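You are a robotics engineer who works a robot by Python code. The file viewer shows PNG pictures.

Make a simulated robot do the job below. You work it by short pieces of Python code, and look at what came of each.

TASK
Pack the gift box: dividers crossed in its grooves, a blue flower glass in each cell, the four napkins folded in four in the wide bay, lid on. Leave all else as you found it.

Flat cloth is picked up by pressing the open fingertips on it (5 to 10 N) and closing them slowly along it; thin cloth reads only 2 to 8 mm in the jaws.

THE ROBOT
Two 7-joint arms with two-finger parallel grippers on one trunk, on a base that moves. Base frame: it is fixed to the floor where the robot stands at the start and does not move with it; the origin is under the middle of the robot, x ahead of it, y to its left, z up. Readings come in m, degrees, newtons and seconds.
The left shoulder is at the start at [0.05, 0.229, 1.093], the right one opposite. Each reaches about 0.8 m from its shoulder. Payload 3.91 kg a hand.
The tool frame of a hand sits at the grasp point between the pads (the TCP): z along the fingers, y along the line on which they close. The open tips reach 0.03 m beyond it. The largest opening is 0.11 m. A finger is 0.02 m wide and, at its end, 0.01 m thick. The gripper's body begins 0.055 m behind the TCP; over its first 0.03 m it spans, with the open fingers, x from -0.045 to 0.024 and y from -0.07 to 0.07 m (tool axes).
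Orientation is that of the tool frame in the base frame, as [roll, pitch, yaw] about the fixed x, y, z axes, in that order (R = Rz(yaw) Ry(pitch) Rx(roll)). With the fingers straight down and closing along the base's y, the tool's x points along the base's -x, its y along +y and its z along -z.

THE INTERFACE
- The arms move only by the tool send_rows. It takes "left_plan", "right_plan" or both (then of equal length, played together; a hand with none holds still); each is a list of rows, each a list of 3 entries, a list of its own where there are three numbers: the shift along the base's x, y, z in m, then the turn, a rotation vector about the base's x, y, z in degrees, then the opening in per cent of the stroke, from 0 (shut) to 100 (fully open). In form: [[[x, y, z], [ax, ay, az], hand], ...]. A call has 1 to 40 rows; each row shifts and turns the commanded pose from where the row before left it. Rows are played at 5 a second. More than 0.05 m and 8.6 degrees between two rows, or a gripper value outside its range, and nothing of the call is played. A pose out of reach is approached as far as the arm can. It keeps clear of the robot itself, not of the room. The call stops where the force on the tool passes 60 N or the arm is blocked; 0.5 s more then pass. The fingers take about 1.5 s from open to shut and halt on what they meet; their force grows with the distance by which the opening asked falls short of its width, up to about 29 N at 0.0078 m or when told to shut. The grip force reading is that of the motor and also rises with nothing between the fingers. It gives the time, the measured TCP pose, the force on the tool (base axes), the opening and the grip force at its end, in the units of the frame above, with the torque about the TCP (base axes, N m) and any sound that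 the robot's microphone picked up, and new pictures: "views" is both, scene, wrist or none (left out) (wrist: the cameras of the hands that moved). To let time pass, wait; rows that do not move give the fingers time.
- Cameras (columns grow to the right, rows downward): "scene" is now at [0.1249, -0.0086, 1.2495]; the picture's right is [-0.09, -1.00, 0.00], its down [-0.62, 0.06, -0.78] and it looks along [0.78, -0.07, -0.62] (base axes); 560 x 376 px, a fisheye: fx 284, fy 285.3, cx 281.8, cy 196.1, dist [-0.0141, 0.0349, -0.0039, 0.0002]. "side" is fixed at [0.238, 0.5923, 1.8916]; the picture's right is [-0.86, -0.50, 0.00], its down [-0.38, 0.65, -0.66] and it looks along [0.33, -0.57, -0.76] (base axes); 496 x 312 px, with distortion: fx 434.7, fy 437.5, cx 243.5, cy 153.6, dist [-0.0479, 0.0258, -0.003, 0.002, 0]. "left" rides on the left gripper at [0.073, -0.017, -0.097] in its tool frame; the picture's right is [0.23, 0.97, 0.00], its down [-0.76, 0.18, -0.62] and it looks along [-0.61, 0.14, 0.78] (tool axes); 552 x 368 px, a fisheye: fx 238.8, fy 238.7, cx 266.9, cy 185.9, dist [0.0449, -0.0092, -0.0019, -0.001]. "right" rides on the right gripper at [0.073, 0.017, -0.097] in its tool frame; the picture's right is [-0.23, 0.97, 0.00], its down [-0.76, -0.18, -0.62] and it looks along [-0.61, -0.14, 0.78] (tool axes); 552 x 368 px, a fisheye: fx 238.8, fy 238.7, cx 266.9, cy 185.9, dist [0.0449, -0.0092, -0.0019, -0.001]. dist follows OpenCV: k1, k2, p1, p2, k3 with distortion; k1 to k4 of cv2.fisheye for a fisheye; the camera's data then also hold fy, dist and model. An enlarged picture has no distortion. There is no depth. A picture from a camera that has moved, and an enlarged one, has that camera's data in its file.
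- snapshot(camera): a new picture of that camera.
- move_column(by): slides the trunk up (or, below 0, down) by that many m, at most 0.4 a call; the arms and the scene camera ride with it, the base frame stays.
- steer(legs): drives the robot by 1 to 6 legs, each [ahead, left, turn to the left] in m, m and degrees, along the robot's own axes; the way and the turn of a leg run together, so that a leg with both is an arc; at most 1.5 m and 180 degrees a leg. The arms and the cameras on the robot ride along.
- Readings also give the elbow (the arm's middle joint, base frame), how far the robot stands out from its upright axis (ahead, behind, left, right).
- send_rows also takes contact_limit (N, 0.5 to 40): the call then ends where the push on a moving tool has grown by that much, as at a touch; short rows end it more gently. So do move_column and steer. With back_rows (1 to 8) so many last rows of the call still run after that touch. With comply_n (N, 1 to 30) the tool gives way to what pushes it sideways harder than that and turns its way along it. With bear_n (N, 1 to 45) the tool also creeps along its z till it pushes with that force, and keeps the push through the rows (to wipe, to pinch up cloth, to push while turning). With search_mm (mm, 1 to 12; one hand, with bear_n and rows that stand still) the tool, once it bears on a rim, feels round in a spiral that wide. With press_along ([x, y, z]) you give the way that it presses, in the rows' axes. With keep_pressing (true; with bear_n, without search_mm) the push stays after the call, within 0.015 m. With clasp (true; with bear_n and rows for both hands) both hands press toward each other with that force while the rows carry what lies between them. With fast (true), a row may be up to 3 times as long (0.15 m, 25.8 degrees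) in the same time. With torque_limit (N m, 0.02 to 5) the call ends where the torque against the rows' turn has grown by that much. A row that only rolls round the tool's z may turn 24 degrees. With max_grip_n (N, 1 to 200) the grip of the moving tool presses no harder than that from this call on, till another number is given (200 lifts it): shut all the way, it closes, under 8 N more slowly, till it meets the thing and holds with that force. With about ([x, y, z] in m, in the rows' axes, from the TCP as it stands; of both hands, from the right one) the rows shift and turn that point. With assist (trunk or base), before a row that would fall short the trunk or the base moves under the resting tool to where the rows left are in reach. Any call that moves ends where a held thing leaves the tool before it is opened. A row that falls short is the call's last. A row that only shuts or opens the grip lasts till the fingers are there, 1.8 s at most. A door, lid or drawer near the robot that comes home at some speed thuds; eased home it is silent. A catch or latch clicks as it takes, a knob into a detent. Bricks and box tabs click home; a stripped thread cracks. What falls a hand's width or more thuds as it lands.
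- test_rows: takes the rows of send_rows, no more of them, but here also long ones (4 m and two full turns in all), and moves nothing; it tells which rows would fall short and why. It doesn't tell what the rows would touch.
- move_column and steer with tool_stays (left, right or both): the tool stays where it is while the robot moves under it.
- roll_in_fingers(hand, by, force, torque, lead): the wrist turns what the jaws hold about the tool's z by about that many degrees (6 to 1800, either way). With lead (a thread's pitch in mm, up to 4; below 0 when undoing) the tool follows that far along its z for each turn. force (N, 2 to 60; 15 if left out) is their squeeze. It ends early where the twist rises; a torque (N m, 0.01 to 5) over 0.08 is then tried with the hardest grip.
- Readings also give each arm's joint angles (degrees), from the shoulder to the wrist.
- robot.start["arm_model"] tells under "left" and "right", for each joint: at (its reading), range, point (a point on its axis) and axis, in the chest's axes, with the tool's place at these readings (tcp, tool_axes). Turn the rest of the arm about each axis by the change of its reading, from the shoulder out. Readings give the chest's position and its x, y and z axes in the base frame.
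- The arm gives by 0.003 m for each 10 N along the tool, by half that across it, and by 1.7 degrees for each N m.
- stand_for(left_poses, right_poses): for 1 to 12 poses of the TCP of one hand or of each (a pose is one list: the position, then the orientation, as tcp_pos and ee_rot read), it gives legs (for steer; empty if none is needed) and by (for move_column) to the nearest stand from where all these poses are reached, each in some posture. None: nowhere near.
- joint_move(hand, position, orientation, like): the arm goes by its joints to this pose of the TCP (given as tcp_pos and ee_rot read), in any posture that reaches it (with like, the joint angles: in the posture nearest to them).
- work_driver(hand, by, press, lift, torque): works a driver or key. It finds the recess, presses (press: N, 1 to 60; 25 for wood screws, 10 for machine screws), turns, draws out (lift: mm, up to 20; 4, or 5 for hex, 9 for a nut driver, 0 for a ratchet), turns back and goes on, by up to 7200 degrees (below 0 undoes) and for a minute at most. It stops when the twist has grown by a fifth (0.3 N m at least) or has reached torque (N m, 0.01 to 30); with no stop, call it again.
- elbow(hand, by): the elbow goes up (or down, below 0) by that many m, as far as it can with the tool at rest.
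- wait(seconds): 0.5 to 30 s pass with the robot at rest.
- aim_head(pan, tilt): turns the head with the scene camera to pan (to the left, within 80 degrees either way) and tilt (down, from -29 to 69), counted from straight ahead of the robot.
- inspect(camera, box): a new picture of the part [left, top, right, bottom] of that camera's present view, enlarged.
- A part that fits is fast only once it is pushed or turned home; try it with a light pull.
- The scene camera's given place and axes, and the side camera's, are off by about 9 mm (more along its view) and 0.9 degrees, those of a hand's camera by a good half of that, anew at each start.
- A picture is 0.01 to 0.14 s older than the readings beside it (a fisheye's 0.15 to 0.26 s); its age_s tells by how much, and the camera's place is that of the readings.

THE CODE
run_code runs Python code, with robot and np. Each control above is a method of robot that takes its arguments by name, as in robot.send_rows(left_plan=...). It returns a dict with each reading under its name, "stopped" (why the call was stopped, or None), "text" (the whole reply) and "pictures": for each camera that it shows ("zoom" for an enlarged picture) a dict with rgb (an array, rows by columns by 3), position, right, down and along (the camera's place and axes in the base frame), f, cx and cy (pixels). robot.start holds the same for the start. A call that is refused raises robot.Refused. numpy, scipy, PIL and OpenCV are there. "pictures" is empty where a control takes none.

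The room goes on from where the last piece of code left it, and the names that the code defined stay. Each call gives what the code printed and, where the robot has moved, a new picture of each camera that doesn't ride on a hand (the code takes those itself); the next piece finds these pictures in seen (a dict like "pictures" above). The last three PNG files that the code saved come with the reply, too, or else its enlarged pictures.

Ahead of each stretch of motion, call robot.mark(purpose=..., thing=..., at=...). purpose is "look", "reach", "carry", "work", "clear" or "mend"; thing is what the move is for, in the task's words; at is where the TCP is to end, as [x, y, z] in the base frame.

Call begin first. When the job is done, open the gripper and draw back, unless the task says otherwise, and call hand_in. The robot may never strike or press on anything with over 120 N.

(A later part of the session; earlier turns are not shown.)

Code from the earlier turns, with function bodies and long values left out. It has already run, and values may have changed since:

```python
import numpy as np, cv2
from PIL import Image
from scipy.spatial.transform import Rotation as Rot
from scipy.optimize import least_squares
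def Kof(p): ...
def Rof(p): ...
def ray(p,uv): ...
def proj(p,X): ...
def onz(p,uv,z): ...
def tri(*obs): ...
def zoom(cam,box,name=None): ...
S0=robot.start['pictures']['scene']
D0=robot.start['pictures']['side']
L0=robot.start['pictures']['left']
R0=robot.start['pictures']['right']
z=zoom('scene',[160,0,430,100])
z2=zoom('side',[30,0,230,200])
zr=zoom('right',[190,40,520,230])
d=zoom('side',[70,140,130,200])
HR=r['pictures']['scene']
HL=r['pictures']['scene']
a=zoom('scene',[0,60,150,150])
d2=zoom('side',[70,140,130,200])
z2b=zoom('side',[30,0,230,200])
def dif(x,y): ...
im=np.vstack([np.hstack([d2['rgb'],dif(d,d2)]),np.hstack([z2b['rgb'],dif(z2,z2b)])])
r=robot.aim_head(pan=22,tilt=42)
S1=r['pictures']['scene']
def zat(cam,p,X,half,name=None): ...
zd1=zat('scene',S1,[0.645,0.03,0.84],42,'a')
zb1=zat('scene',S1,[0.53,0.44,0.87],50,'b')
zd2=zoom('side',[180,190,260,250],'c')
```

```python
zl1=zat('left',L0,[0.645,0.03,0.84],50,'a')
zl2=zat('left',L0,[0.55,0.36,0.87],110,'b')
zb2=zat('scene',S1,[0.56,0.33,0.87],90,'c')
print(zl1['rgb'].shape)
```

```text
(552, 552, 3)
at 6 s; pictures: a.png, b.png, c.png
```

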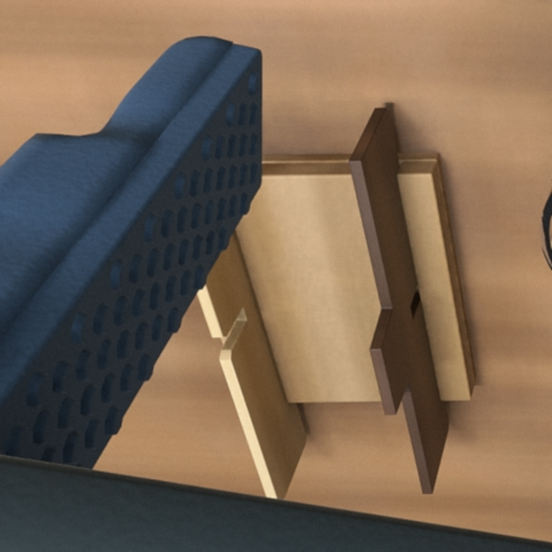

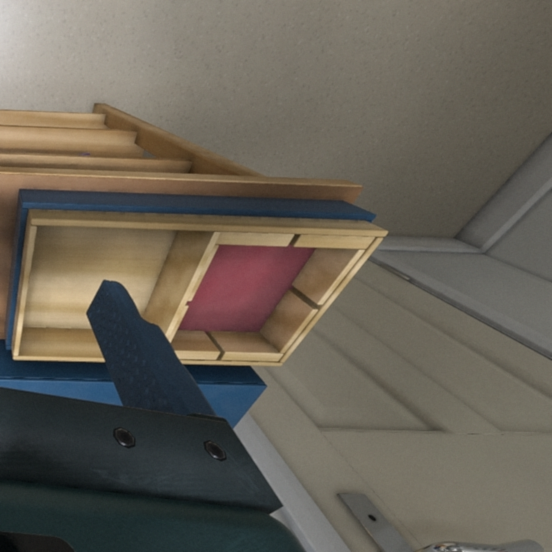

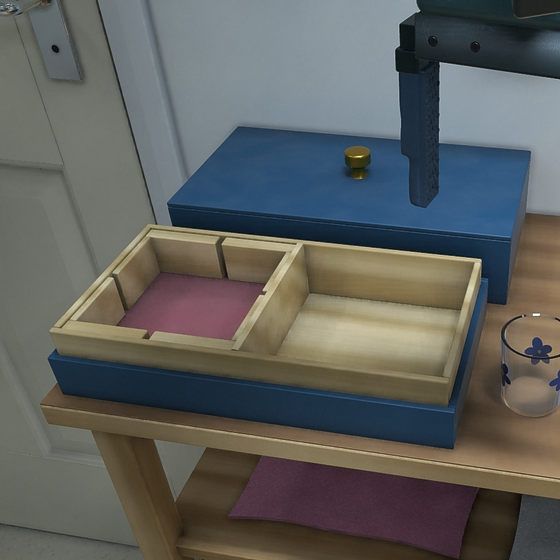

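```python
OBS=[]  # (cam, pic, name, uv)
def ob(cam,p,**k):
    for n,uv in k.items(): OBS.append((cam,p,n,uv))
def corr(p,x):
    q=dict(p); R=Rof(p); R2=R@Rot.from_rotvec(x[:3]).as_matrix()
    q['position']=p['position']+R@x[3:6]; q['right'],q['down'],q['along']=R2.T; return q
PRI={'scene':(0.55,0.006),'side':(0.55,0.006),'left':(0.35,0.0035),'right':(0.35,0.0035)}
CAL={c:np.zeros(6) for c in PRI}; PT={}
KNOWN={}
def bundle(extra=None,verbose=True):
    global PT
    names=sorted({o[2] for o in OBS}); names=[n for n in names if sum(o[2]==n for o in OBS)>=2 or n in KNOWN]
    X0=[]
    for n in names:
        X0.append(KNOWN[n][0] if n in KNOWN else tri(*[(o[1],o[3]) for o in OBS if o[2]==n])[0])
    cams=list(PRI); idx={n:i for i,n in enumerate(names)}
    obs=[o for o in OBS if o[2] in idx]
    pre=[(cams.index(o[0]),Rof(o[1]),o[1]['position'],ray(o[1],o[3])@Rof(o[1]),idx[o[2]],max(0.0008,1.5/o[1]['f'])) for o in obs]
    def res(v):
        C=v[:24].reshape(4,6); X=v[24:].reshape(-1,3); r=[]
        dR=[Rot.from_rotvec(c[:3]).as_matrix() for c in C]
        for ci,R,pos,d,i,s in pre:
            c=(X[i]-pos-R@C[ci,3:])@(R@dR[ci]); c/=np.linalg.norm(c); r+=list((c-d)/s)
        for c,n in zip(C,cams): r+=list(c[:3]/np.radians(PRI[n][0]))+list(c[3:]/PRI[n][1])
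        for n in names:
            if n in KNOWN: r+=list((X[idx[n]]-KNOWN[n][0])/KNOWN[n][1])
        if extra: r+=list(extra({n:X[i] for n,i in idx.items()}))
        return np.array(r)
    s=least_squares(res,np.r_[np.zeros(24),np.ravel(X0)],loss='soft_l1',f_scale=2,x_scale=0.01)
    for c,x in zip(cams,s.x[:24].reshape(4,6)): CAL[c]=x
    PT={n:s.x[24:].reshape(-1,3)[i] for n,i in idx.items()}
    if verbose:
        for c in cams: print(c,np.degrees(CAL[c][:3]),CAL[c][3:])
        rr=np.linalg.norm(s.fun[:3*len(obs)].reshape(-1,3),axis=1)
        for n in names: print(n,PT[n],[round(rr[i],1) for i,o in enumerate(obs) if o[2]==n])
def C(cam,p): return corr(p,CAL[cam])
# dividers
ob('scene',zd1,dk_far=(174,122),dk_near=(196,344),tab_far=(192,161),tab_near=(195,204),lt_far=(320,124),lt_near=(371,374),rk_nl=(133,363),rk_fl=(129,208))
ob('side',zd2,dk_far=(80,140),dk_near=(332,200),tab_far=(177,144),tab_near=(227,155),lt_far=(106,50),rk_nl=(290,242),rk_fl=(113,202))
ob('left',zl1,dk_far=(427,493),dk_near=(354,161),tab_far=(390,414),tab_near=(376,349),lt_far=(271,498),rk_nl=(431,173),rk_fl=(471,400))
# box (outer top corners of wooden neck)
ob('scene',zb2,b_nl=(50,330),b_nr=(449,380),b_fr=(481,259),b_fl=(149,225),lid_nr=(512,238),lid_nl=(167,204),lid_fr=(531,151),knob=(357,150),bb_nr=(457,408),bb_nl=(48,358))
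ob('left',zl2,b_nl=(388,232),b_nr=(29,224),b_fr=(13,359),b_fl=(283,364),lid_nl=(267,386),bb_nr=(21,191+9),bb_nl=(376,216))
zs3=zoom('side',[40,180,270,312],'a')
zs4=zoom('side',[170,50,330,210],'b')
zs5=zoom('scene',[380,125,520,245],'c')
```

```text
at 6 s; pictures: a.png, b.png, c.png
```

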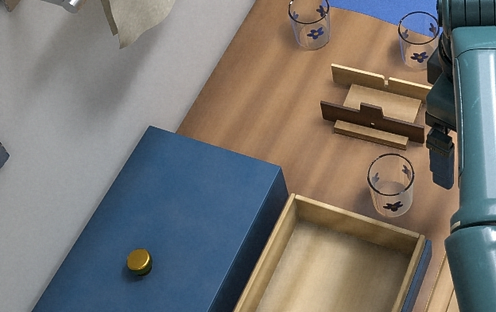

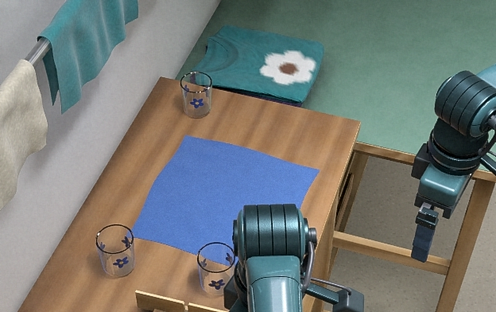

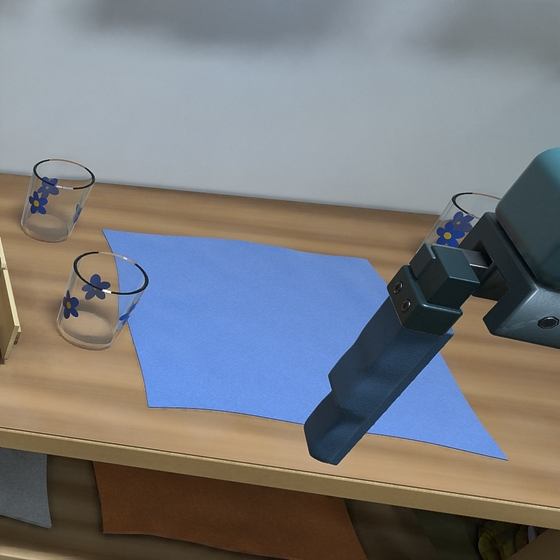

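```python
ob('side',zs3,b_nr=(426,235),b_fr=(292,194),lid_nr=(281,166),lid_fr=(150,126),knob=(138,259),g1=(391,174),bb_nr=(432,241))
ob('side',zs4,g2=(216,257),g3=(115,238),g4=(196,82),n_fr=(185,136),n_nr=(319,170),n_fl=(130,236),t_nr=(360,122),t_fr=(161,77))
ob('scene',zs5,g2=(111,272),g3=(64,174),n_fl=(103,229),n_fr=(365,259),n_nr=(508,460),n_nl=(148,406))
ob('left',L0,n_nl=(114.5,119),n_nr=(31.5,127),g1=(255.5,157.5))
ob('right',R0,n_nl=(329.5,189),n_nr=(208,225))
ob('scene',S0,g1=(196.5,203))
ob('scene',z,teal_tl=(202,211),teal_tr=(366,211),teal_bl=(205,317),teal_br=(351,313),cr_tr=(165,210),cr_br=(166,318))
ob('side',z2,teal_tl=(248,106),teal_tr=(312,28),teal_bl=(263,169),teal_br=(323,93),cr_tr=(234,127),cr_br=(251,190))
bundle()
d=lambda a,b:(np.linalg.norm(PT[a]-PT[b]),np.degrees(np.arctan2(*(PT[b]-PT[a])[[1,0]])))
for a,b in [('dk_near','dk_far'),('tab_near','tab_far'),('b_nr','b_nl'),('b_nr','b_fr'),('b_nl','b_fl'),('b_fr','b_fl'),('lid_nr','lid_nl'),('lid_nr','lid_fr'),('n_nl','n_nr'),('n_nl','n_fl'),('n_fl','n_fr'),('teal_tl','teal_tr'),('bb_nr','bb_nl')]: print(a,b,d(a,b))
```

```text
scene [ 0.3431 -0.2879 -0.0281] [-0.0023  0.0021 -0.0096]
side [ 0.4178 -0.0472  0.5499] [-0.0047 -0.0026  0.0073]
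left [-0.0081  0.2098 -0.3135] [0.002  0.0023 0.0001]
right [ 0.0526 -0.1516 -0.057 ] [-0.0022 -0.0008  0.0011]
b_fl [0.5985 0.5252 0.8819] [np.float64(0.1), np.float64(0.2)]
b_fr [0.6702 0.2205 0.8743] [np.float64(0.4), np.float64(0.0), np.float64(0.5)]
b_nl [0.4401 0.4989 0.8777] [np.float64(0.2), np.float64(0.3)]
b_nr [0.5052 0.1861 0.8757] [np.float64(0.1), np.float64(1.2), np.float64(1.8)]
bb_nl [0.4337 0.5062 0.8519] [np.float64(0.1), np.float64(0.1)]
bb_nr [0.4976 0.1778 0.8552] [np.float64(1.6), np.float64(2.0), np.float64(2.2)]
cr_br [0.8354 0.0468 1.1369] [np.float64(0.7), np.float64(0.8)]
cr_tr [0.8484 0.0368 1.255 ] [np.float64(0.2), np.float64(0.2)]
dk_far [0.7231 0.0869 0.8565] [np.float64(0.4), np.float64(0.3), np.float64(0.5)]
dk_near [0.5849 0.0519 0.8556] [np.float64(0.1), np.float64(0.6), np.float64(0.4)]
g1 [0.5786 0.1401 0.8771] [np.float64(0.3), np.float64(0.8), np.float64(1.4)]
g2 [ 0.6648 -0.0706  0.8766] [np.float64(0.4), np.float64(0.2)]
g3 [ 0.8172 -0.0242  0.8767] [np.float64(0.3), np.float64(0.2)]
knob [0.7553 0.3837 0.9131] [np.float64(0.2), np.float64(0.2)]
lid_fr [0.8765 0.2373 0.8855] [np.float64(0.1), np.float64(0.1)]
lid_nl [0.6317 0.5283 0.8864] [np.float64(0.1), np.float64(0.2)]
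lid_nr [0.699  0.2011 0.8845] [np.float64(0.1), np.float64(0.1)]
lt_far [0.7431 0.0291 0.856 ] [np.float64(1.9), np.float64(1.7), np.float64(3.2)]
n_fl [ 0.8346 -0.079   0.8137] [np.float64(0.1), np.float64(0.1)]
n_fr [ 0.8821 -0.3234  0.8104] [np.float64(0.1), np.float64(0.1)]
n_nl [ 0.5862 -0.1193  0.814 ] [np.float64(0.6), np.float64(0.5), np.float64(0.9)]
n_nr [ 0.6343 -0.3694  0.8082] [np.float64(0.4), np.float64(0.3), np.float64(0.2), np.float64(0.4)]
rk_fl [0.6991 0.0963 0.8257] [np.float64(0.7), np.float64(0.6), np.float64(1.0)]
rk_nl [0.5999 0.0724 0.8278] [np.float64(1.6), np.float64(1.9), np.float64(0.5)]
tab_far [0.6681 0.0727 0.8757] [np.float64(0.4), np.float64(0.4), np.float64(0.4)]
tab_near [0.6409 0.0663 0.8756] [np.float64(0.3), np.float64(0.7), np.float64(0.4)]
teal_bl [ 0.853  -0.0069  1.1332] [np.float64(0.0), np.float64(0.0)]
teal_br [ 0.8869 -0.2326  1.1288] [np.float64(0.2), np.float64(0.2)]
teal_tl [ 0.8608 -0.0112  1.2549] [np.float64(0.4), np.float64(0.4)]
teal_tr [ 0.9024 -0.2412  1.2538] [np.float64(0.1), np.float64(0.1)]
dk_near dk_far (np.float64(0.14262150792292833), np.float64(14.222890783741374))
tab_near tab_far (np.float64(0.0279958872558747), np.float64(13.386435426706946))
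b_nr b_nl (np.float64(0.3194747298217477), np.float64(101.75167119518132))
b_nr b_fr (np.float64(0.1685649576775855), np.float64(11.778016512783806))
b_nl b_fl (np.float64(0.16063139581238922), np.float64(9.413749366975173))
b_fr b_fl (np.float64(0.3130366412952219), np.float64(103.23772807894818))
lid_nr lid_nl (np.float64(0.3340330889535812), np.float64(101.63238240305563))
lid_nr lid_fr (np.float64(0.18111026438445993), np.float64(11.53343902484326))
n_nl n_nr (np.float64(0.2548016276137478), np.float64(-79.11393462393183))
n_nl n_fl (np.float64(0.2515735261438005), np.float64(9.208665541904361))
n_fl n_fr (np.float64(0.24898401988106703), np.float64(-78.98444247676827))
teal_tl teal_tr (np.float64(0.23378582991457056), np.float64(-79.76650501147073))
bb_nr bb_nl (np.float64(0.3345869989277267), np.float64(101.0167417161115))
at 6 s; pictures: none, as the robot has not moved
```

```python
print('foot',onz(C('right',zr),[(150,168),(185,32),(143,60)],0.0))
print('table front', onz(C('side',zs4),(360,122),0.812), onz(C('side',zs4),(161,77),0.812), onz(C('scene',zb2),(41,403),0.812))
print('g4',onz(C('side',zs4),(196,82),0.877))
for n,P,h in [('lt',[0.675,0.012,0.87],'l'),('cell',[0.54,0.43,0.87],'l'),('knob',[0.755,0.384,0.92],'l'),('g3',[0.817,-0.024,0.87],'l')]:
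    r=robot.stand_for(left_poses=[P+[180,0,192]]); print(n,r['text'])
r=robot.stand_for(left_poses=[[0.675,0.012,0.87,180,0,192],[0.54,0.43,0.87,180,0,192],[0.54,0.43,0.87,180,0,102],[0.817,-0.024,0.87,180,0,192]]); print(r['text'])
a=zoom('right',[200,0,400,60],'a'); b=zoom('left',[150,0,400,60],'b')
```

```text
foot [[ 0.0501  0.1146  0.    ]
 [-0.1446  0.2111  0.    ]
 [-0.1326  0.1044  0.    ]]
table front [ 0.6205 -0.5109  0.812 ] [ 1.0086 -0.4376  0.812 ] [0.4182 0.5165 0.812 ]
g4 [ 0.8996 -0.3951  0.877 ]
lt legs: [[0.15, -0.15, 0.0]]
by: 0.0
cell legs: [[0.075, 0.0, 0.0]]
by: 0.0
knob legs: [[0.225, 0.0, 0.0], [0.0, 0.0, -15.0]]
by: 0.0
g3 legs: [[0.225, -0.15, 0.0], [0.0, 0.0, -15.0]]
by: 0.0
legs: [[0.225, -0.15, 0.0], [0.0, 0.0, -15.0]]
by: 0.0
at 6 s; pictures: scene, side, a.png, b.png
```

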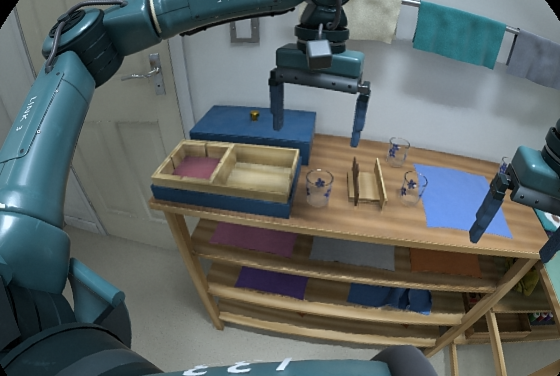

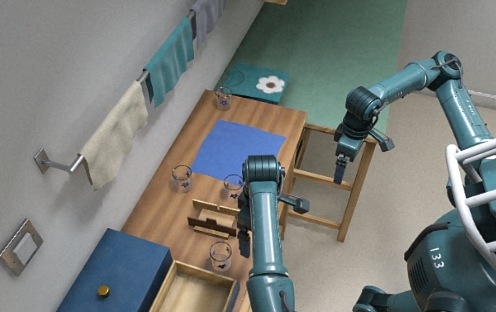

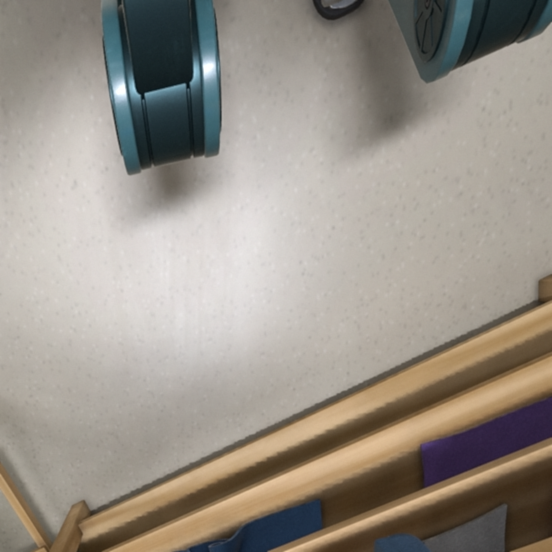

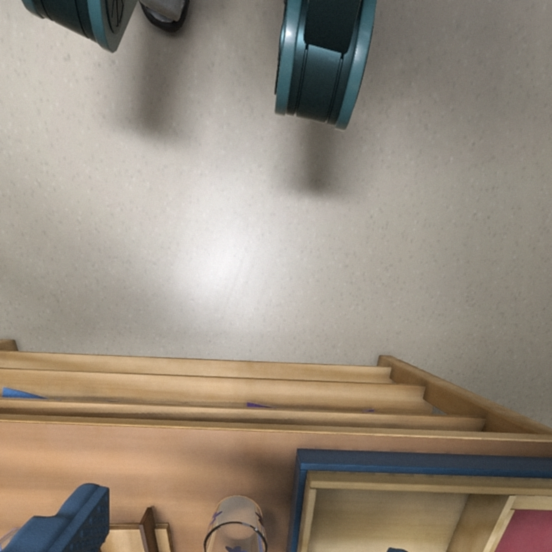

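```python
print('left knee',tri((C('right',a),(428,82)),(C('left',b),(280,113))))
print('right knee',tri((C('right',a),(215,156)),(C('left',b),(110,51))))
print('leg foot', onz(C('left',b),(385,355),0.0), onz(C('right',a),(82,502),0.0))
th=np.radians(11.1); nT=np.array([np.cos(th),np.sin(th),0]); tT=np.array([-np.sin(th),np.cos(th),0])
for n,X in dict(front1=[0.6205,-0.5109,0],front2=[0.4182,0.5165,0],back=[1.0086,-0.4376,0],g4=[0.8996,-0.3951,0],**PT).items(): print(n,round(nT@X,3),round(tT@X,3),round(X[2],3))
```

```text
left knee (array([0.2123, 0.1086, 0.4115]), [0.0053, 0.0053])
right knee (array([ 0.2142, -0.0996,  0.4177]), [0.006, 0.006])
leg foot [0.4469 0.4803 0.    ] [ 0.6226 -0.4578  0.    ]
front1 0.511 -0.621 0
front2 0.51 0.426 0
back 0.905 -0.624 0
g4 0.807 -0.561 0
b_fl 0.688 0.4 0.882
b_fr 0.7 0.087 0.874
b_nl 0.528 0.405 0.878
b_nr 0.532 0.085 0.876
bb_nl 0.523 0.413 0.852
bb_nr 0.523 0.079 0.855
cr_br 0.829 -0.115 1.137
cr_tr 0.84 -0.127 1.255
dk_far 0.726 -0.054 0.857
dk_near 0.584 -0.062 0.856
g1 0.595 0.026 0.877
g2 0.639 -0.197 0.877
g3 0.797 -0.181 0.877
knob 0.815 0.231 0.913
lid_fr 0.906 0.064 0.886
lid_nl 0.722 0.397 0.886
lid_nr 0.725 0.063 0.885
lt_far 0.735 -0.115 0.856
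n_fl 0.804 -0.238 0.814
n_fr 0.803 -0.487 0.81
n_nl 0.552 -0.23 0.814
n_nr 0.551 -0.485 0.808
rk_fl 0.705 -0.04 0.826
rk_nl 0.603 -0.044 0.828
tab_far 0.67 -0.057 0.876
tab_near 0.642 -0.058 0.876
teal_bl 0.836 -0.171 1.133
teal_br 0.826 -0.399 1.129
teal_tl 0.843 -0.177 1.255
teal_tr 0.839 -0.41 1.254
at 6 s; pictures: none, as the robot has not moved
```

```python
def W(u,v,z=0): return u*nT+v*tT+np.array([0,0,z])
def UV(X): X=np.array(X); return np.array([X@nT,X@tT,X[...,2]]).T
AM=robot.start['arm_model']
for h in ['left']:
    P=np.array(AM[h]['point']); print(np.linalg.norm(P[3]-P[1]),np.linalg.norm(P[5]-P[3]),np.linalg.norm(np.array(AM[h]['tcp'])-P[5]))
def fk(h,q):
    m=AM[h]; R=np.eye(3); t=np.zeros(3); pts=[]
    for a,p,q0,qq in zip(m['axis'],m['point'],m['at'],q):
        a=np.array(a)/np.linalg.norm(a);p=np.array(p); pts.append(R@p+t)
        Rj=Rot.from_rotvec(a*np.radians(qq-q0)).as_matrix(); t=R@(p-Rj@p)+t; R=R@Rj
    return R@np.array(m['tcp'])+t, R@np.array(m['tool_axes']).T, np.array(pts)
for e in [2,10,20,40]:
    q=list(AM['left']['at']); q[3]=e; _,_,pts=fk('left',q); print(e,np.linalg.norm(pts[5]-pts[1]))
print(UV(onz(C('side',D0),[(343,240),(372,141),(305,124)],0.0)), UV(onz(C('scene',S0),[(500,290),(441,213)],0.74)))
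```

```text
0.3106859829474127 0.3006959594008539 0.19000097368171565
2 0.6106779302727207
10 0.6112365453365934
20 0.6077493501759084
40 0.5869645271804321
[[ 0.2528 -0.6591  0.    ]
 [ 0.2084 -1.3734  0.    ]
 [ 0.6191 -1.3871  0.    ]] [[ 0.2313 -0.6207  0.74  ]
 [ 0.527  -0.645   0.74  ]]
at 6 s; pictures: none, as the robot has not moved
```

```python
ST=dict(robot.start)
def upd(r):
    for k,v in r.items():
        if k not in('pictures','text'): ST[k]=v
    return r
def leg_to(u,v,head=11.1):
    x,y,h=ST['robot x, y, heading']; d=W(u,v)[:2]-[x,y]; hr=np.radians(h)
    d=np.array([[np.cos(hr),np.sin(hr)],[-np.sin(hr),np.cos(hr)]])@d; a=np.radians(head-h)
    if abs(a)>1e-3: d=np.linalg.solve(np.array([[np.sin(a),-(1-np.cos(a))],[1-np.cos(a),np.sin(a)]])/a,d)
    return [float(d[0]),float(d[1]),float(head-h)]
leg=leg_to(0.22,-0.23); print(leg)
robot.mark(purpose='reach',thing='dividers',at=[0.69,-0.01,1.07])
r=upd(robot.steer(legs=[leg])); print(r['text']); S2=r['pictures']['scene']
L2=robot.snapshot(camera='left')['pictures']['left']; Image.fromarray(L2['rgb']).resize((1104,736),Image.LANCZOS).save('a.png')
```

```text
[0.2441149912232838, -0.2092456813085857, 11.0]
time_s: 8.6
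left_tcp_pos: [0.7038, 0.0338, 1.0727]
left_ee_rot: [179.8, 0.0, -169.0]
left_force: [0.1, 0.1, -0.2]
left_ft_torque: [-0.01, 0.02, 0.0]
left_finger_gap: 0.11
left_gripper_force: 0.0
left_joint angles: [117.1, 31.0, -97.0, 89.3, -67.0, 97.6, -121.8]
left_elbow: [0.4891, 0.2381, 1.216]
right_tcp_pos: [0.6752, -0.2862, 1.0414]
right_ee_rot: [179.9, 0.2, -169.0]
right_force: [0.4, 0.1, -0.2]
right_ft_torque: [-0.02, 0.04, 0.01]
right_finger_gap: 0.11
right_gripper_force: 0.0
right_joint angles: [115.4, 48.5, -92.9, 115.7, -67.9, 97.0, -111.6]
right_elbow: [0.6021, -0.575, 1.1861]
trunk travel left (down, up): [-0.313, 0.19]
robot x, y, heading: [0.2691, -0.1827, 11.3]
stands out: [0.52, 0.3, 0.44, 0.51]
chest position: [0.2699, -0.1838, 1.0927]
chest axes: [[0.9809, 0.1945, 0.0003], [-0.1945, 0.9809, -0.0003], [-0.0003, 0.0002, 1.0]]
head pan, tilt: [22.1, 42.0]
at 9 s; pictures: scene, side, a.png
```

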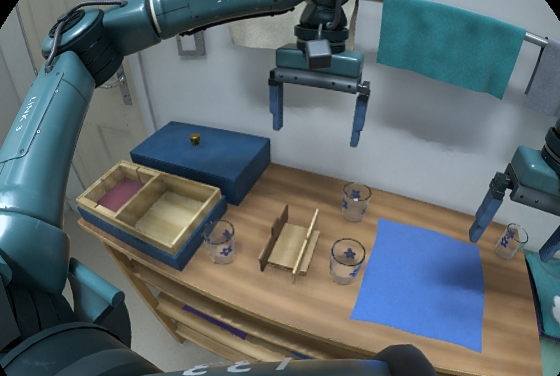

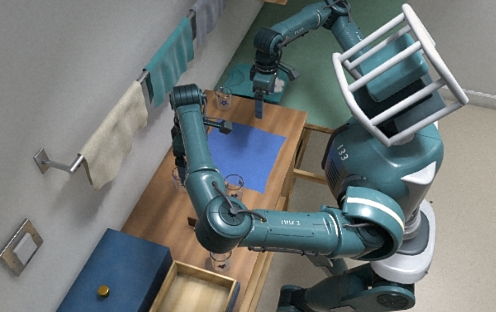

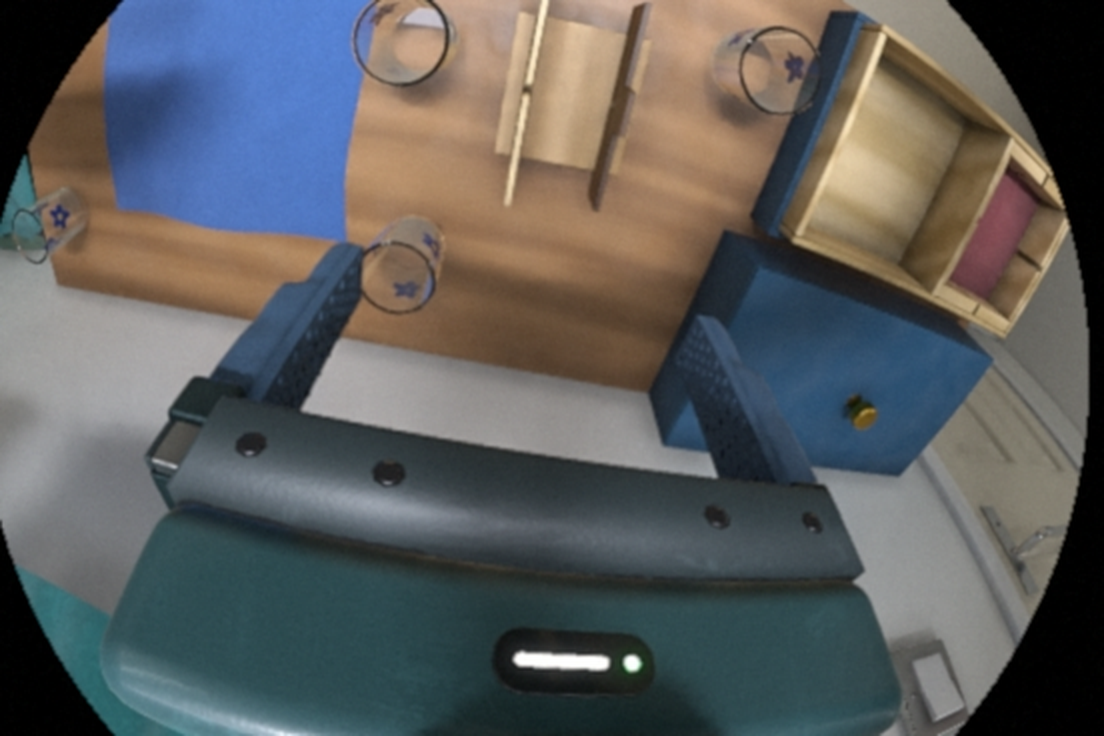

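```python
def mosaic(ps,name,cols=3):
    ims=[]
    for p in ps:
        im=p['rgb'] if isinstance(p,dict) else p
        ims.append(np.pad(im,((0,560-im.shape[0]),(0,560-im.shape[1]),(0,0))))
    while len(ims)%cols: ims.append(np.zeros((560,560,3),np.uint8))
    Image.fromarray(np.vstack([np.hstack(ims[i:i+cols]) for i in range(0,len(ims),cols)])).save(name+'.png')
zd3=zat('scene',S2,[0.665,0.04,0.84],46,'a')
zl3=zat('left',L2,[0.665,0.04,0.85],62,'b')
zb3=zat('scene',S2,[0.535,0.43,0.865],42,'c')
```

```text
Traceback (most recent call last):
  File "code20", line 10, in <module>
    zl3=zat('left',L2,[0.665,0.04,0.85],62,'b')
  File "code12", line 5, in zat
    uv=proj(p,X); return zoom(cam,[uv[0]-half,uv[1]-half,uv[0]+half,uv[1]+half],name)
                         ~~~~^^^^^^^^^^^^^^^^^^^^^^^^^^^^^^^^^^^^^^^^^^^^^^^^^^^^^^^^
  File "code6", line 43, in zoom
    r=robot.inspect(camera=cam,box=[int(b) for b in box]); p=r['pictures']['zoom']
Refused: -6 is not a number from 0 to 368
at 9 s; pictures: a.png
```

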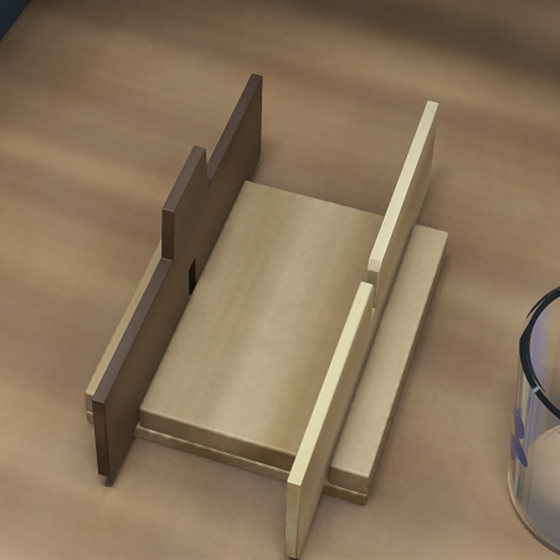

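```python
SZ={'scene':(560,376),'side':(496,312),'left':(552,368),'right':(552,368)}
def zoom(cam,box,name=None):
    w,h=SZ[cam]; b=np.round(np.clip(box,0,[w,h,w,h])).astype(int)
    r=robot.inspect(camera=cam,box=[int(x) for x in b]); p=r['pictures']['zoom']
    if name: Image.fromarray(p['rgb']).save(name+'.png')
    return p
zl3=zoom('left',[230,0,345,110],'a')
zb3=zat('scene',S2,[0.535,0.43,0.865],36,'b')
zn3=zoom('scene',[340,290,390,340],'c')
```

```text
at 9 s; pictures: a.png, b.png, c.png
```

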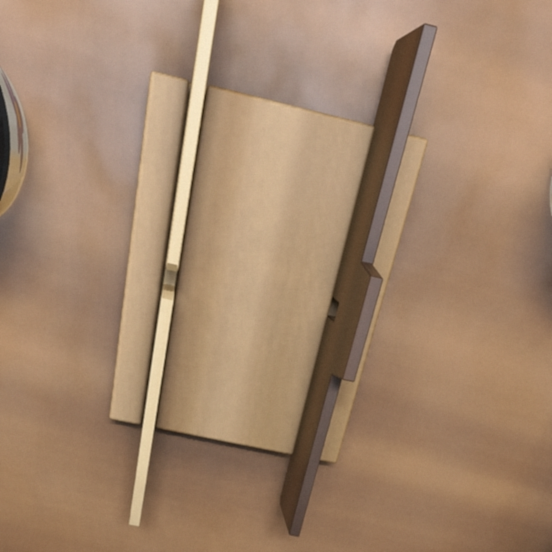

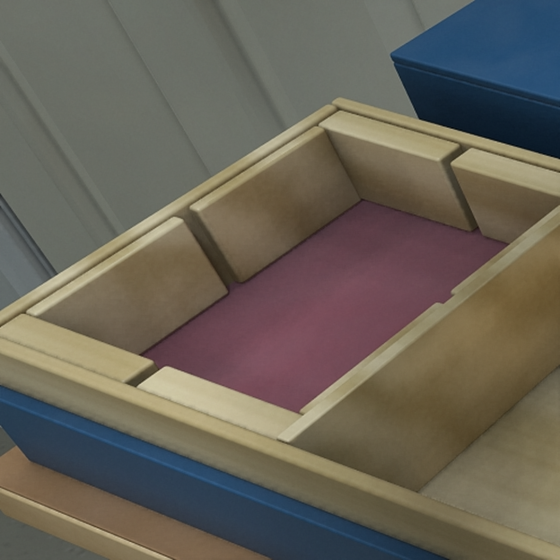

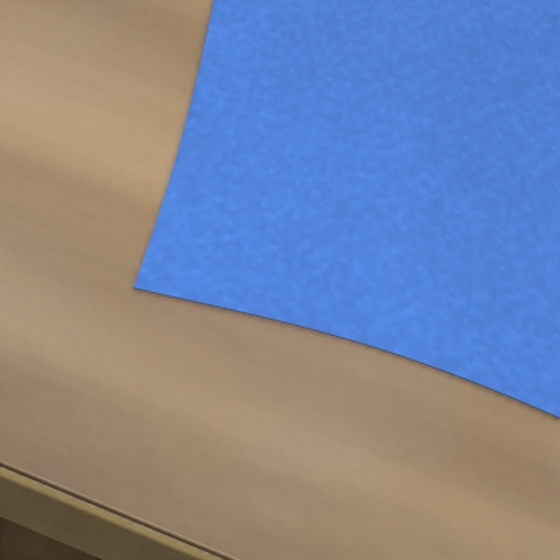

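```python
# observation groups: each group may have its own small rigid error (drive or posture)
GRP={}   # name -> (sigma_rot_deg(3), sigma_t(3), centre)
OBS=[(c,p,n,uv,('s0' if c!='side' else 's0')) for c,p,n,uv in OBS if not (n=='lt_far' and c=='left')]
GRP['s0']=([0.1,0.1,0.5],[0.01,0.01,0.002],np.array([0.3,0,1.0]))
GX={}
def ob(cam,p,g=None,**k):
    for n,uv in k.items(): OBS.append((cam,p,n,uv,g))
def bundle(extra=None,show=None,only=None):
    global PT
    O=[o for o in OBS if only is None or only(o)]
    names=sorted({o[2] for o in O}); names=[n for n in names if sum(o[2]==n for o in O)>=2 or n in KNOWN]
    X0=[KNOWN[n][0] if n in KNOWN else tri(*[(o[1],o[3]) for o in O if o[2]==n])[0] for n in names]
    cams=list(PRI); idx={n:i for i,n in enumerate(names)}; obs=[o for o in O if o[2] in idx]
    gs=sorted({o[4] for o in obs if o[4]}); ng=len(gs)
    ci=np.array([cams.index(o[0]) for o in obs]); Rs=np.array([Rof(o[1]) for o in obs]); ps=np.array([o[1]['position'] for o in obs])
    ds=np.array([ray(o[1],o[3])@Rof(o[1]) for o in obs]); ii=np.array([idx[o[2]] for o in obs]); sg=np.array([max(0.0007,1.3/o[1]['f']) for o in obs])
    gi=np.array([gs.index(o[4]) if o[4] else ng for o in obs]); gc=np.array([GRP[g][2] for g in gs]+[np.zeros(3)])
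    def res(v):
        Cc=v[:24].reshape(4,6); G=np.vstack([v[24:24+6*ng].reshape(-1,6),np.zeros(6)]); X=v[24+6*ng:].reshape(-1,3)
        dR=Rot.from_rotvec(Cc[:,:3]).as_matrix(); GR=Rot.from_rotvec(G[:,:3]).as_matrix()
        pos=ps+np.einsum('nij,nj->ni',Rs,Cc[ci,3:]); R=Rs@dR[ci]
        pos=np.einsum('nij,nj->ni',GR[gi],pos-gc[gi])+gc[gi]+G[gi,3:]; R=GR[gi]@R
        c=np.einsum('ni,nij->nj',X[ii]-pos,R); c/=np.linalg.norm(c,axis=1)[:,None]
        r=list(((c-ds)/sg[:,None]).ravel())
        for c,n in zip(Cc,cams): r+=list(c[:3]/np.radians(PRI[n][0]))+list(c[3:]/PRI[n][1])
        for g,x in zip(gs,G): r+=list(x[:3]/np.radians(GRP[g][0]))+list(x[3:]/np.array(GRP[g][1]))
        for n in names:
            if n in KNOWN: r+=list((X[idx[n]]-KNOWN[n][0])/KNOWN[n][1])
        if extra: r+=list(extra({n:X[i] for n,i in idx.items()}))
        return np.array(r)
    s=least_squares(res,np.r_[np.zeros(24+6*ng),np.ravel(X0)],loss='soft_l1',f_scale=2,x_scale=0.01)
    for c,x in zip(cams,s.x[:24].reshape(4,6)): CAL[c]=x
    for g,x in zip(gs,s.x[24:24+6*ng].reshape(-1,6)): GX[g]=x
    PT={n:s.x[24+6*ng:].reshape(-1,3)[i] for n,i in idx.items()}
    for c in cams: print(c,np.degrees(CAL[c][:3]),CAL[c][3:])
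    for g in gs: print(g,np.degrees(GX[g][:3]),GX[g][3:])
    rr=np.linalg.norm(s.fun[:3*len(obs)].reshape(-1,3),axis=1)
    for n in names:
        if show is None or n.startswith(tuple(show)): print(n,PT[n],UV(PT[n])[:2],[float(round(rr[i],1)) for i,o in enumerate(obs) if o[2]==n])
ob('scene',zd3,dk_far=(257,75),dk_near=(99,403),tab_far=(199,148),tab_near=(168,210),lt_far=(433,102),lt_near=(294,485),rk_nl=(85,392),lt_nb=(291,557),dk_nb=(102,473))
ob('scene',zd1,lt_nb=(344,448),dk_nb=(177,418),g='s0')
ob('left',zl3,dk_far=(295,535),dk_near=(431,25),tab_far=(349,380),tab_near=(377,277),lt_far=(134,526),rk_nl=(426,139),rk_fl=(334,462))
ob('left',L2,b_nr=(441.5,12.5),b_fr=(395.5,121),b_fl=(502,168),lid_fr=(333,221),lid_nl=(496,181),n_fl=(173,120),n_fr=(59,104),g3=(199.5,138.5),g2=(200.5,19),g1=(389.5,35.5),knob=(433,208))
ob('scene',zb3,b_fl=(335,98),lid_nl=(391,54),c_fl=(362,199),cl_fl=(319,127),gf_l=(447,158),gf_r=(449,166),gl_f=(191,210),gl_n=(181,218),gn_l=(153,361),gn_r=(161,367),gfb=(474,231),glb_f=(238,282),glb_n=(228,292))
ob('scene',zb1,b_fl=(269,181),b_nl=(97,365),lid_nl=(301,146),c_fl=(289,265),cl_fl=(272,204),gf_l=(385,213),gf_r=(397,216),gl_f=(214,267),gl_n=(206,273),gn_l=(266,365),gn_r=(279,367),gfb=(398,275),glb_f=(235,329),glb_n=(229,337),g='s0')
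ob('scene',zn3,n_nl=(134,288))
ob('scene',S2,n_nr=(481.5,352),n_fl=(378.5,219),b_nr=(177,254),b_fr=(220.5,188),knob=(194.5,136.5))
bundle()
for a,b in [('dk_near','dk_far'),('lt_near','lt_far'),('b_nr','b_nl'),('b_nr','b_fr'),('b_nl','b_fl'),('b_fr','b_fl')]: print(a,b,d(a,b))
```

```text
scene [ 0.4163 -0.2064 -0.1538] [-0.0042  0.0021 -0.0106]
side [ 0.5361 -0.0328  0.5491] [-0.0045  0.0001  0.0094]
left [ 0.056   0.354  -0.1508] [ 0.0012  0.0034 -0.0004]
right [ 0.0126 -0.1547 -0.1041] [-0.0023 -0.0004  0.0015]
s0 [0.0172 0.0001 0.1087] [-0.0032  0.0016  0.0005]
b_fl [0.5996 0.5345 0.8795] [0.6913 0.4091] [0.6, 0.7, 0.9, 0.2, 0.2]
b_fr [0.6658 0.2231 0.8766] [0.6963 0.0908] [0.4, 0.3, 0.8, 0.5, 0.6]
b_nl [0.4367 0.504  0.8776] [0.5256 0.4105] [0.1, 0.0, 0.1]
b_nr [0.5016 0.1885 0.8765] [0.5285 0.0884] [1.0, 1.7, 2.2, 0.7, 6.1]
bb_nl [0.4301 0.511  0.8517] [0.5205 0.4186] [0.2, 0.3]
bb_nr [0.4936 0.1803 0.8573] [0.519  0.0819] [1.5, 2.1, 2.3]
c_fl [0.5866 0.5238 0.8362] [0.6765 0.4011] [0.2, 0.3]
cl_fl [0.5833 0.5206 0.8781] [0.6727 0.3985] [0.8, 0.9]
cr_br [0.8294 0.051  1.1391] [ 0.8237 -0.1097] [0.9, 0.9]
cr_tr [0.8421 0.0414 1.2568] [ 0.8343 -0.1215] [0.2, 0.2]
dk_far [0.7175 0.09   0.8599] [ 0.7214 -0.0498] [0.3, 0.1, 0.4, 0.1, 0.2]
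dk_nb [0.5796 0.0556 0.8232] [ 0.5795 -0.057 ] [1.0, 1.2]
dk_near [0.58   0.055  0.8589] [ 0.5798 -0.0577] [0.4, 0.9, 0.2, 0.4, 1.2]
g1 [0.575  0.1423 0.8781] [0.5916 0.0289] [0.2, 0.7, 1.6, 0.3]
g2 [ 0.6594 -0.0665  0.8804] [ 0.6343 -0.1922] [0.4, 0.6, 0.5]
g3 [ 0.8097 -0.0194  0.8814] [ 0.7908 -0.1749] [0.8, 0.4, 0.9]
gf_l [0.6044 0.464  0.8726] [0.6824 0.339 ] [0.5, 0.6]
gf_r [0.5988 0.4519 0.8766] [0.6746 0.3281] [0.5, 0.6]
gfb [0.6007 0.4612 0.8363] [0.6783 0.337 ] [0.3, 0.3]
gl_f [0.522  0.5083 0.878 ] [0.6101 0.3983] [0.3, 0.4]
gl_n [0.5181 0.5106 0.8759] [0.6067 0.4013] [0.1, 0.1]
glb_f [0.523  0.5087 0.839 ] [0.6112 0.3985] [0.3, 0.3]
glb_n [0.518  0.5091 0.837 ] [0.6064 0.3999] [0.1, 0.1]
gn_l [0.4685 0.4355 0.8749] [0.5436 0.3371] [0.2, 0.3]
gn_r [0.468  0.4274 0.8765] [0.5415 0.3293] [0.2, 0.2]
knob [0.7491 0.3858 0.9151] [0.8093 0.2344] [0.8, 0.2, 1.3, 0.6]
lid_fr [0.8686 0.2404 0.8894] [0.8987 0.0687] [0.4, 0.5, 1.2]
lid_nl [0.6292 0.534  0.8866] [0.7203 0.4028] [0.4, 0.4, 0.9, 0.7, 0.7]
lid_nr [0.6935 0.2041 0.8877] [0.7198 0.0667] [0.0, 0.0]
lt_far [0.7395 0.0335 0.8595] [ 0.7321 -0.1095] [0.3, 0.6, 0.2, 0.2]
lt_nb [ 0.589  -0.0045  0.8205] [ 0.5771 -0.1178] [0.5, 0.6]
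lt_near [ 0.5883 -0.0048  0.858 ] [ 0.5763 -0.1179] [0.1, 0.0]
n_fl [ 0.8299 -0.0755  0.8169] [ 0.7998 -0.2339] [0.3, 0.4, 0.1, 0.7]
n_fr [ 0.8761 -0.318   0.8155] [ 0.7984 -0.4808] [0.4, 0.2, 0.3]
n_nl [ 0.5838 -0.1176  0.8145] [ 0.5503 -0.2278] [0.4, 0.8, 1.1, 0.3]
n_nr [ 0.6314 -0.366   0.8108] [ 0.5492 -0.4807] [0.7, 0.7, 0.8, 0.7, 0.4]
rk_fl [0.6941 0.0991 0.8287] [ 0.7002 -0.0364] [0.1, 0.6, 1.1, 0.9]
rk_nl [0.5968 0.0749 0.8291] [ 0.6001 -0.0414] [2.9, 2.3, 0.5, 0.6, 0.9]
tab_far [0.6622 0.076  0.8796] [ 0.6644 -0.0529] [0.7, 0.6, 0.5, 0.5, 0.3]
tab_near [0.6354 0.0694 0.8794] [ 0.6369 -0.0542] [0.9, 0.6, 0.1, 0.6, 0.4]
teal_bl [ 0.8471 -0.0025  1.1355] [ 0.8307 -0.1656] [0.1, 0.1]
teal_br [ 0.8812 -0.2273  1.1316] [ 0.821  -0.3927] [0.3, 0.4]
teal_tl [ 0.8546 -0.0064  1.2568] [ 0.8374 -0.1708] [0.5, 0.4]
teal_tr [ 0.8963 -0.2354  1.2562] [ 0.8342 -0.4036] [0.0, 0.0]
dk_near dk_far (np.float64(0.14187909829372253), np.float64(14.287490802825118))
lt_near lt_far (np.float64(0.15601439832323213), np.float64(14.197647297858882))
b_nr b_nl (np.float64(0.3221300242818539), np.float64(101.62202522747114))
b_nr b_fr (np.float64(0.16781607747297012), np.float64(11.90227008419658))
b_nl b_fl (np.float64(0.16571374666271063), np.float64(10.604664701196738))
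b_fr b_fl (np.float64(0.31838523306496275), np.float64(102.00664047461258))
at 9 s; pictures: none, as the robot has not moved
```

```python
from scipy.spatial.transform import Slerp
from scipy.ndimage import gaussian_filter1d
def Rd(head,lean=None):
    # fingers down, tool -x along heading `head`
    R=Rot.from_euler('xyz',[180,0,180+head],degrees=True)
    return Rot.from_rotvec(np.radians(lean))*R if lean is not None else R
def pos(h): return np.array(ST[h+'_tcp_pos'],float)
def rot(h): return Rot.from_euler('xyz',ST[h+'_ee_rot'],degrees=True)
OPEN={'left':100.,'right':100.}
def pc(gap): return float(np.clip(gap/0.11*100,0,100))
def path(h,wps,step=0.035,astep=7.5,n=None,smooth=0.012,ease=True,start=None):
    P=[pos(h) if start is None else start[0]];Rs=[rot(h) if start is None else start[1]];G=[OPEN[h] if start is None else start[2]]
    for w in wps:
        P.append(np.array(w[0],float)); Rs.append(w[1] if len(w)>1 and w[1] is not None else Rs[-1]); G.append(w[2] if len(w)>2 and w[2] is not None else G[-1])
    P=np.array(P); cost=[max(np.linalg.norm(P[i+1]-P[i])/step,np.degrees((Rs[i+1]*Rs[i].inv()).magnitude())/astep,abs(G[i+1]-G[i])/25,1e-3) for i in range(len(P)-1)]
    s=np.r_[0,np.cumsum(cost)]; T=s[-1]; dense=np.linspace(0,T,600)
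    D=np.stack([np.interp(dense,s,P[:,k]) for k in range(3)],1)
    if len(P)>2 and smooth>0:
        sig=smooth/step/(T/599); m=599
        E=np.vstack([2*D[0]-D[m:0:-1],D,2*D[-1]-D[-2::-1]]); D=gaussian_filter1d(E,min(sig,140),axis=0)[m:m+600]
    if n is None: n=max(1,int(np.ceil(T*(1.2 if ease and T>2 else 1))))
    t=np.linspace(0,1,n+1)
    if ease and n>3: t=0.6*t+0.4*(t*t*(3-2*t))
    t=np.clip(t*T,0,T); Q=np.stack([np.interp(t,dense,D[:,k]) for k in range(3)],1); RR=Slerp(s,Rot.concatenate(Rs))(t); GG=np.interp(t,s,G)
    return [[[float(x) for x in Q[i+1]-Q[i]],[float(x) for x in np.degrees((RR[i+1]*RR[i].inv()).as_rotvec())],float(np.clip(GG[i+1],0,100))] for i in range(n)]
def show(r,hs=('left','right')):
    print('t',r.get('time_s'),'stopped:',r['stopped'])
    for h in hs: print(h,pos(h),UV(pos(h))[:2],ST[h+'_ee_rot'],'F',ST[h+'_force'],'T',ST[h+'_ft_torque'],'gap',ST[h+'_finger_gap'],ST[h+'_gripper_force'],'q',ST[h+'_joint angles'])
    known=tuple(k for k in robot.start)
    for l in r['text'].split('\n'):
        if not l.startswith(known): print('  >',l)
def send(left=None,right=None,**k):
    a={}
    if left is not None: a['left_plan']=left
    if right is not None: a['right_plan']=right
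    r=upd(robot.send_rows(**a,**k))
    if left is not None: OPEN['left']=left[-1][2]
    if right is not None: OPEN['right']=right[-1][2]
    show(r,[h for h,p in (('left',left),('right',right)) if p is not None]); return r
def go(h,wps,step=0.035,astep=7.5,n=None,smooth=0.012,ease=True,hold=0,**k):
    rows=path(h,wps,step,astep,n,smooth,ease); rows+=[[[0,0,0],[0,0,0],rows[-1][2]]]*hold
    return send(**{h:rows},**k)
def test(h,wps,**k):
    r=robot.test_rows(**{h+'_plan':path(h,wps,**k)}); print(r['text'])
def snap(c,name=None,s=2):
    p=robot.snapshot(camera=c)['pictures'][c]
    if name: Image.fromarray(p['rgb']).resize((p['rgb'].shape[1]*s,p['rgb'].shape[0]*s),Image.LANCZOS).save(name+'.png')
    return p
def mark(purpose,thing,at): robot.mark(purpose=purpose,thing=thing,at=[float(x) for x in at])
cl=(PT['lt_near']+PT['lt_far'])/2
mark('reach','light divider',[cl[0],cl[1],0.868])
go('left',[([cl[0],cl[1],0.925],Rd(14.2),pc(0.032))])
L3=snap('left','a'); S3=snap('scene')
zl4=zoom('left',[170,30,370,230],'b')
zd4=zat('scene',S3,[cl[0],cl[1],0.875],55,'c')
```

```text
t 10.1 stopped: None
left [0.6638 0.0142 0.925 ] [ 0.6541 -0.1139] [-179.8, 0.2, -166.0] F [0.2, 0.0, 0.1] T [0.0, 0.03, 0.0] gap 0.0318 0.0 q [105.7, 35.2, -104.9, 108.2, -79.7, 80.5, -106.7]
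  > left joints allow a turn about the tool's z of: [60.0, -290.0]
at 10 s; pictures: scene, side, a.png, b.png, c.png
```

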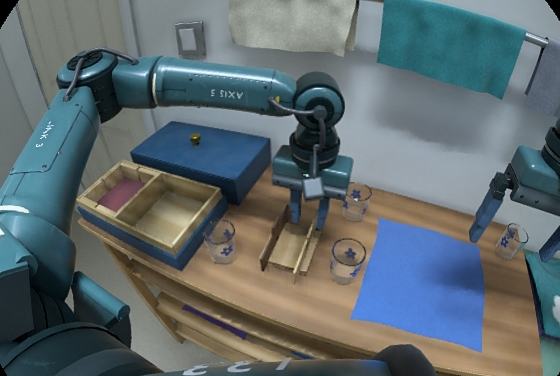

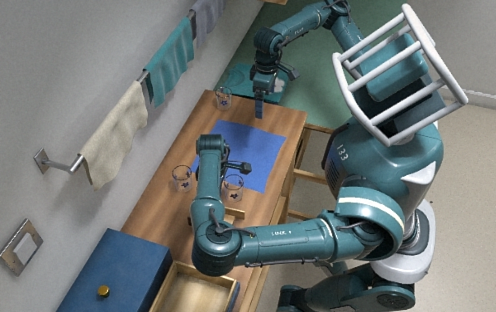

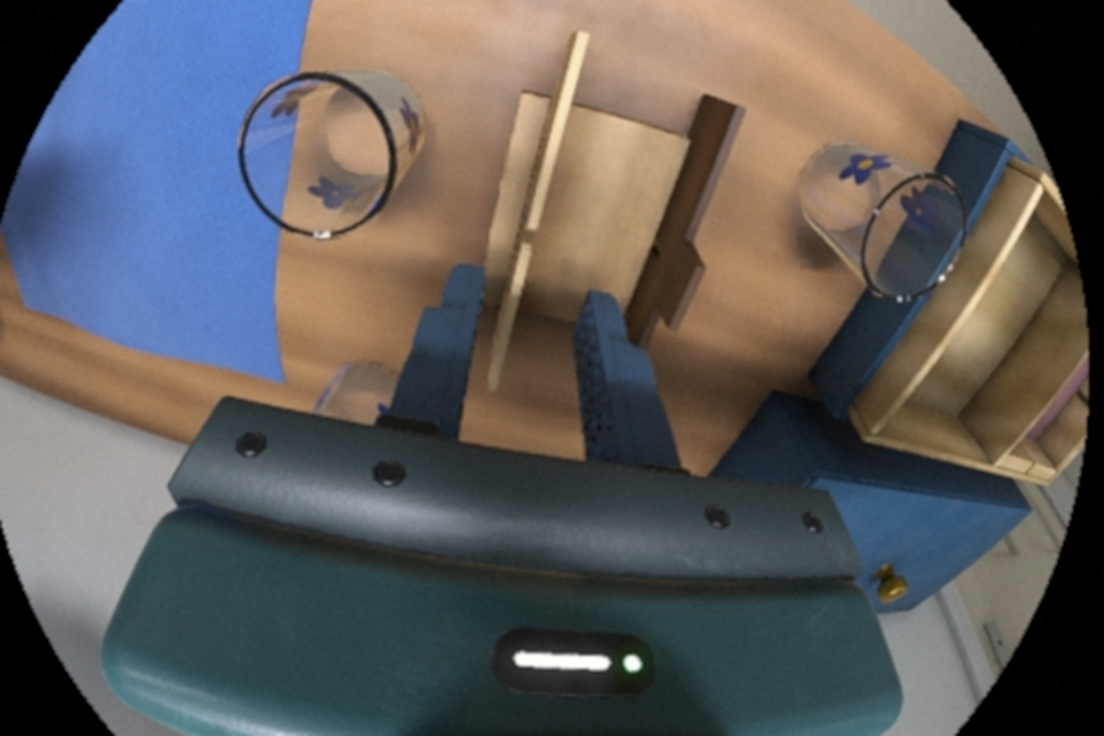

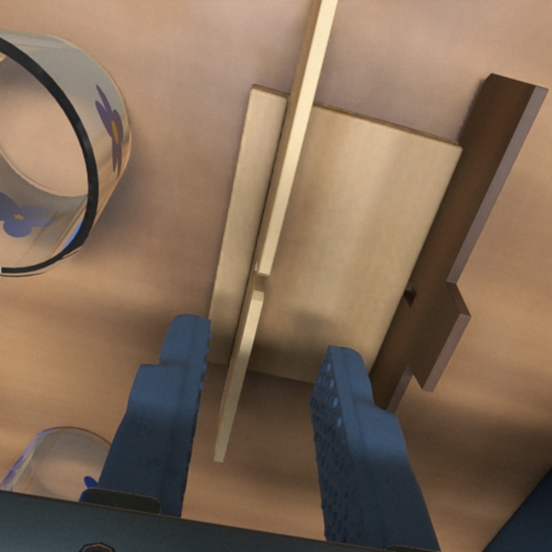

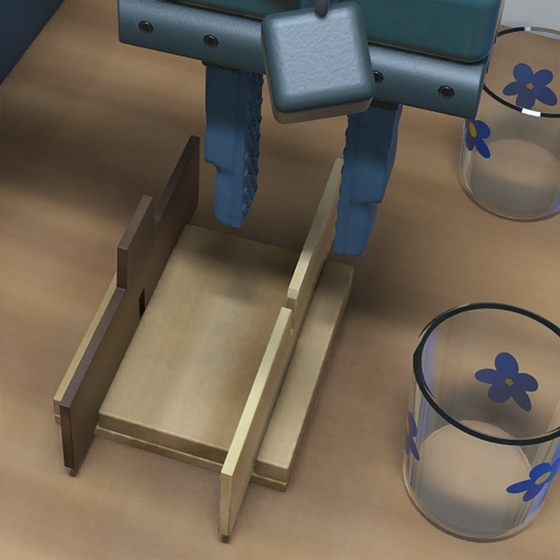

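```python
def T(h,p): return pos(h)+rot(h).apply(p)
def draw(p,lines,col=(255,0,0),s=1,im=None,pts=None):
    if im is None: im=cv2.resize(p['rgb'],None,fx=s,fy=s,interpolation=cv2.INTER_CUBIC).copy()
    for L in lines:
        L=np.array(L,float); Q=np.vstack([np.linspace(L[i],L[i+1],8) for i in range(len(L)-1)])
        uv=(proj(p,Q)+0.5)*s-0.5; cv2.polylines(im,[np.round(uv*16).astype(np.int32)],False,col,1,cv2.LINE_AA,4)
    if pts is not None:
        for uv in ((proj(p,pts)+0.5)*s-0.5).reshape(-1,2): cv2.drawMarker(im,tuple(int(round(x)) for x in uv),col,cv2.MARKER_CROSS,8,1)
    return im
def fingers(h):
    g=ST[h+'_finger_gap']/2; L=[]
    for s in (1,-1):
        L.append(T(h,[[0.01,s*g,-0.05],[0.01,s*g,0.03],[-0.01,s*g,0.03],[-0.01,s*g,-0.05]]))
        L.append(T(h,[[0.01,s*g,0.03],[0.01,s*(g+0.01),0.03],[-0.01,s*(g+0.01),0.03],[-0.01,s*g,0.03]]))
    return L
zf=zoom('left',[205,110,335,240]); zfs=zat('scene',S3,T('left',[0,0,0.01]),28); zl5=zoom('left',[230,0,390,160])
L=fingers('left')+[[PT['lt_near'],PT['lt_far']],[PT['dk_near'],PT['dk_far']]]
mosaic([draw(C('left',zf),L),draw(C('scene',zfs),L),draw(C('left',zl5),L),zf,zfs,zl5],'a')
```

```text
at 10 s; pictures: a.png
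```

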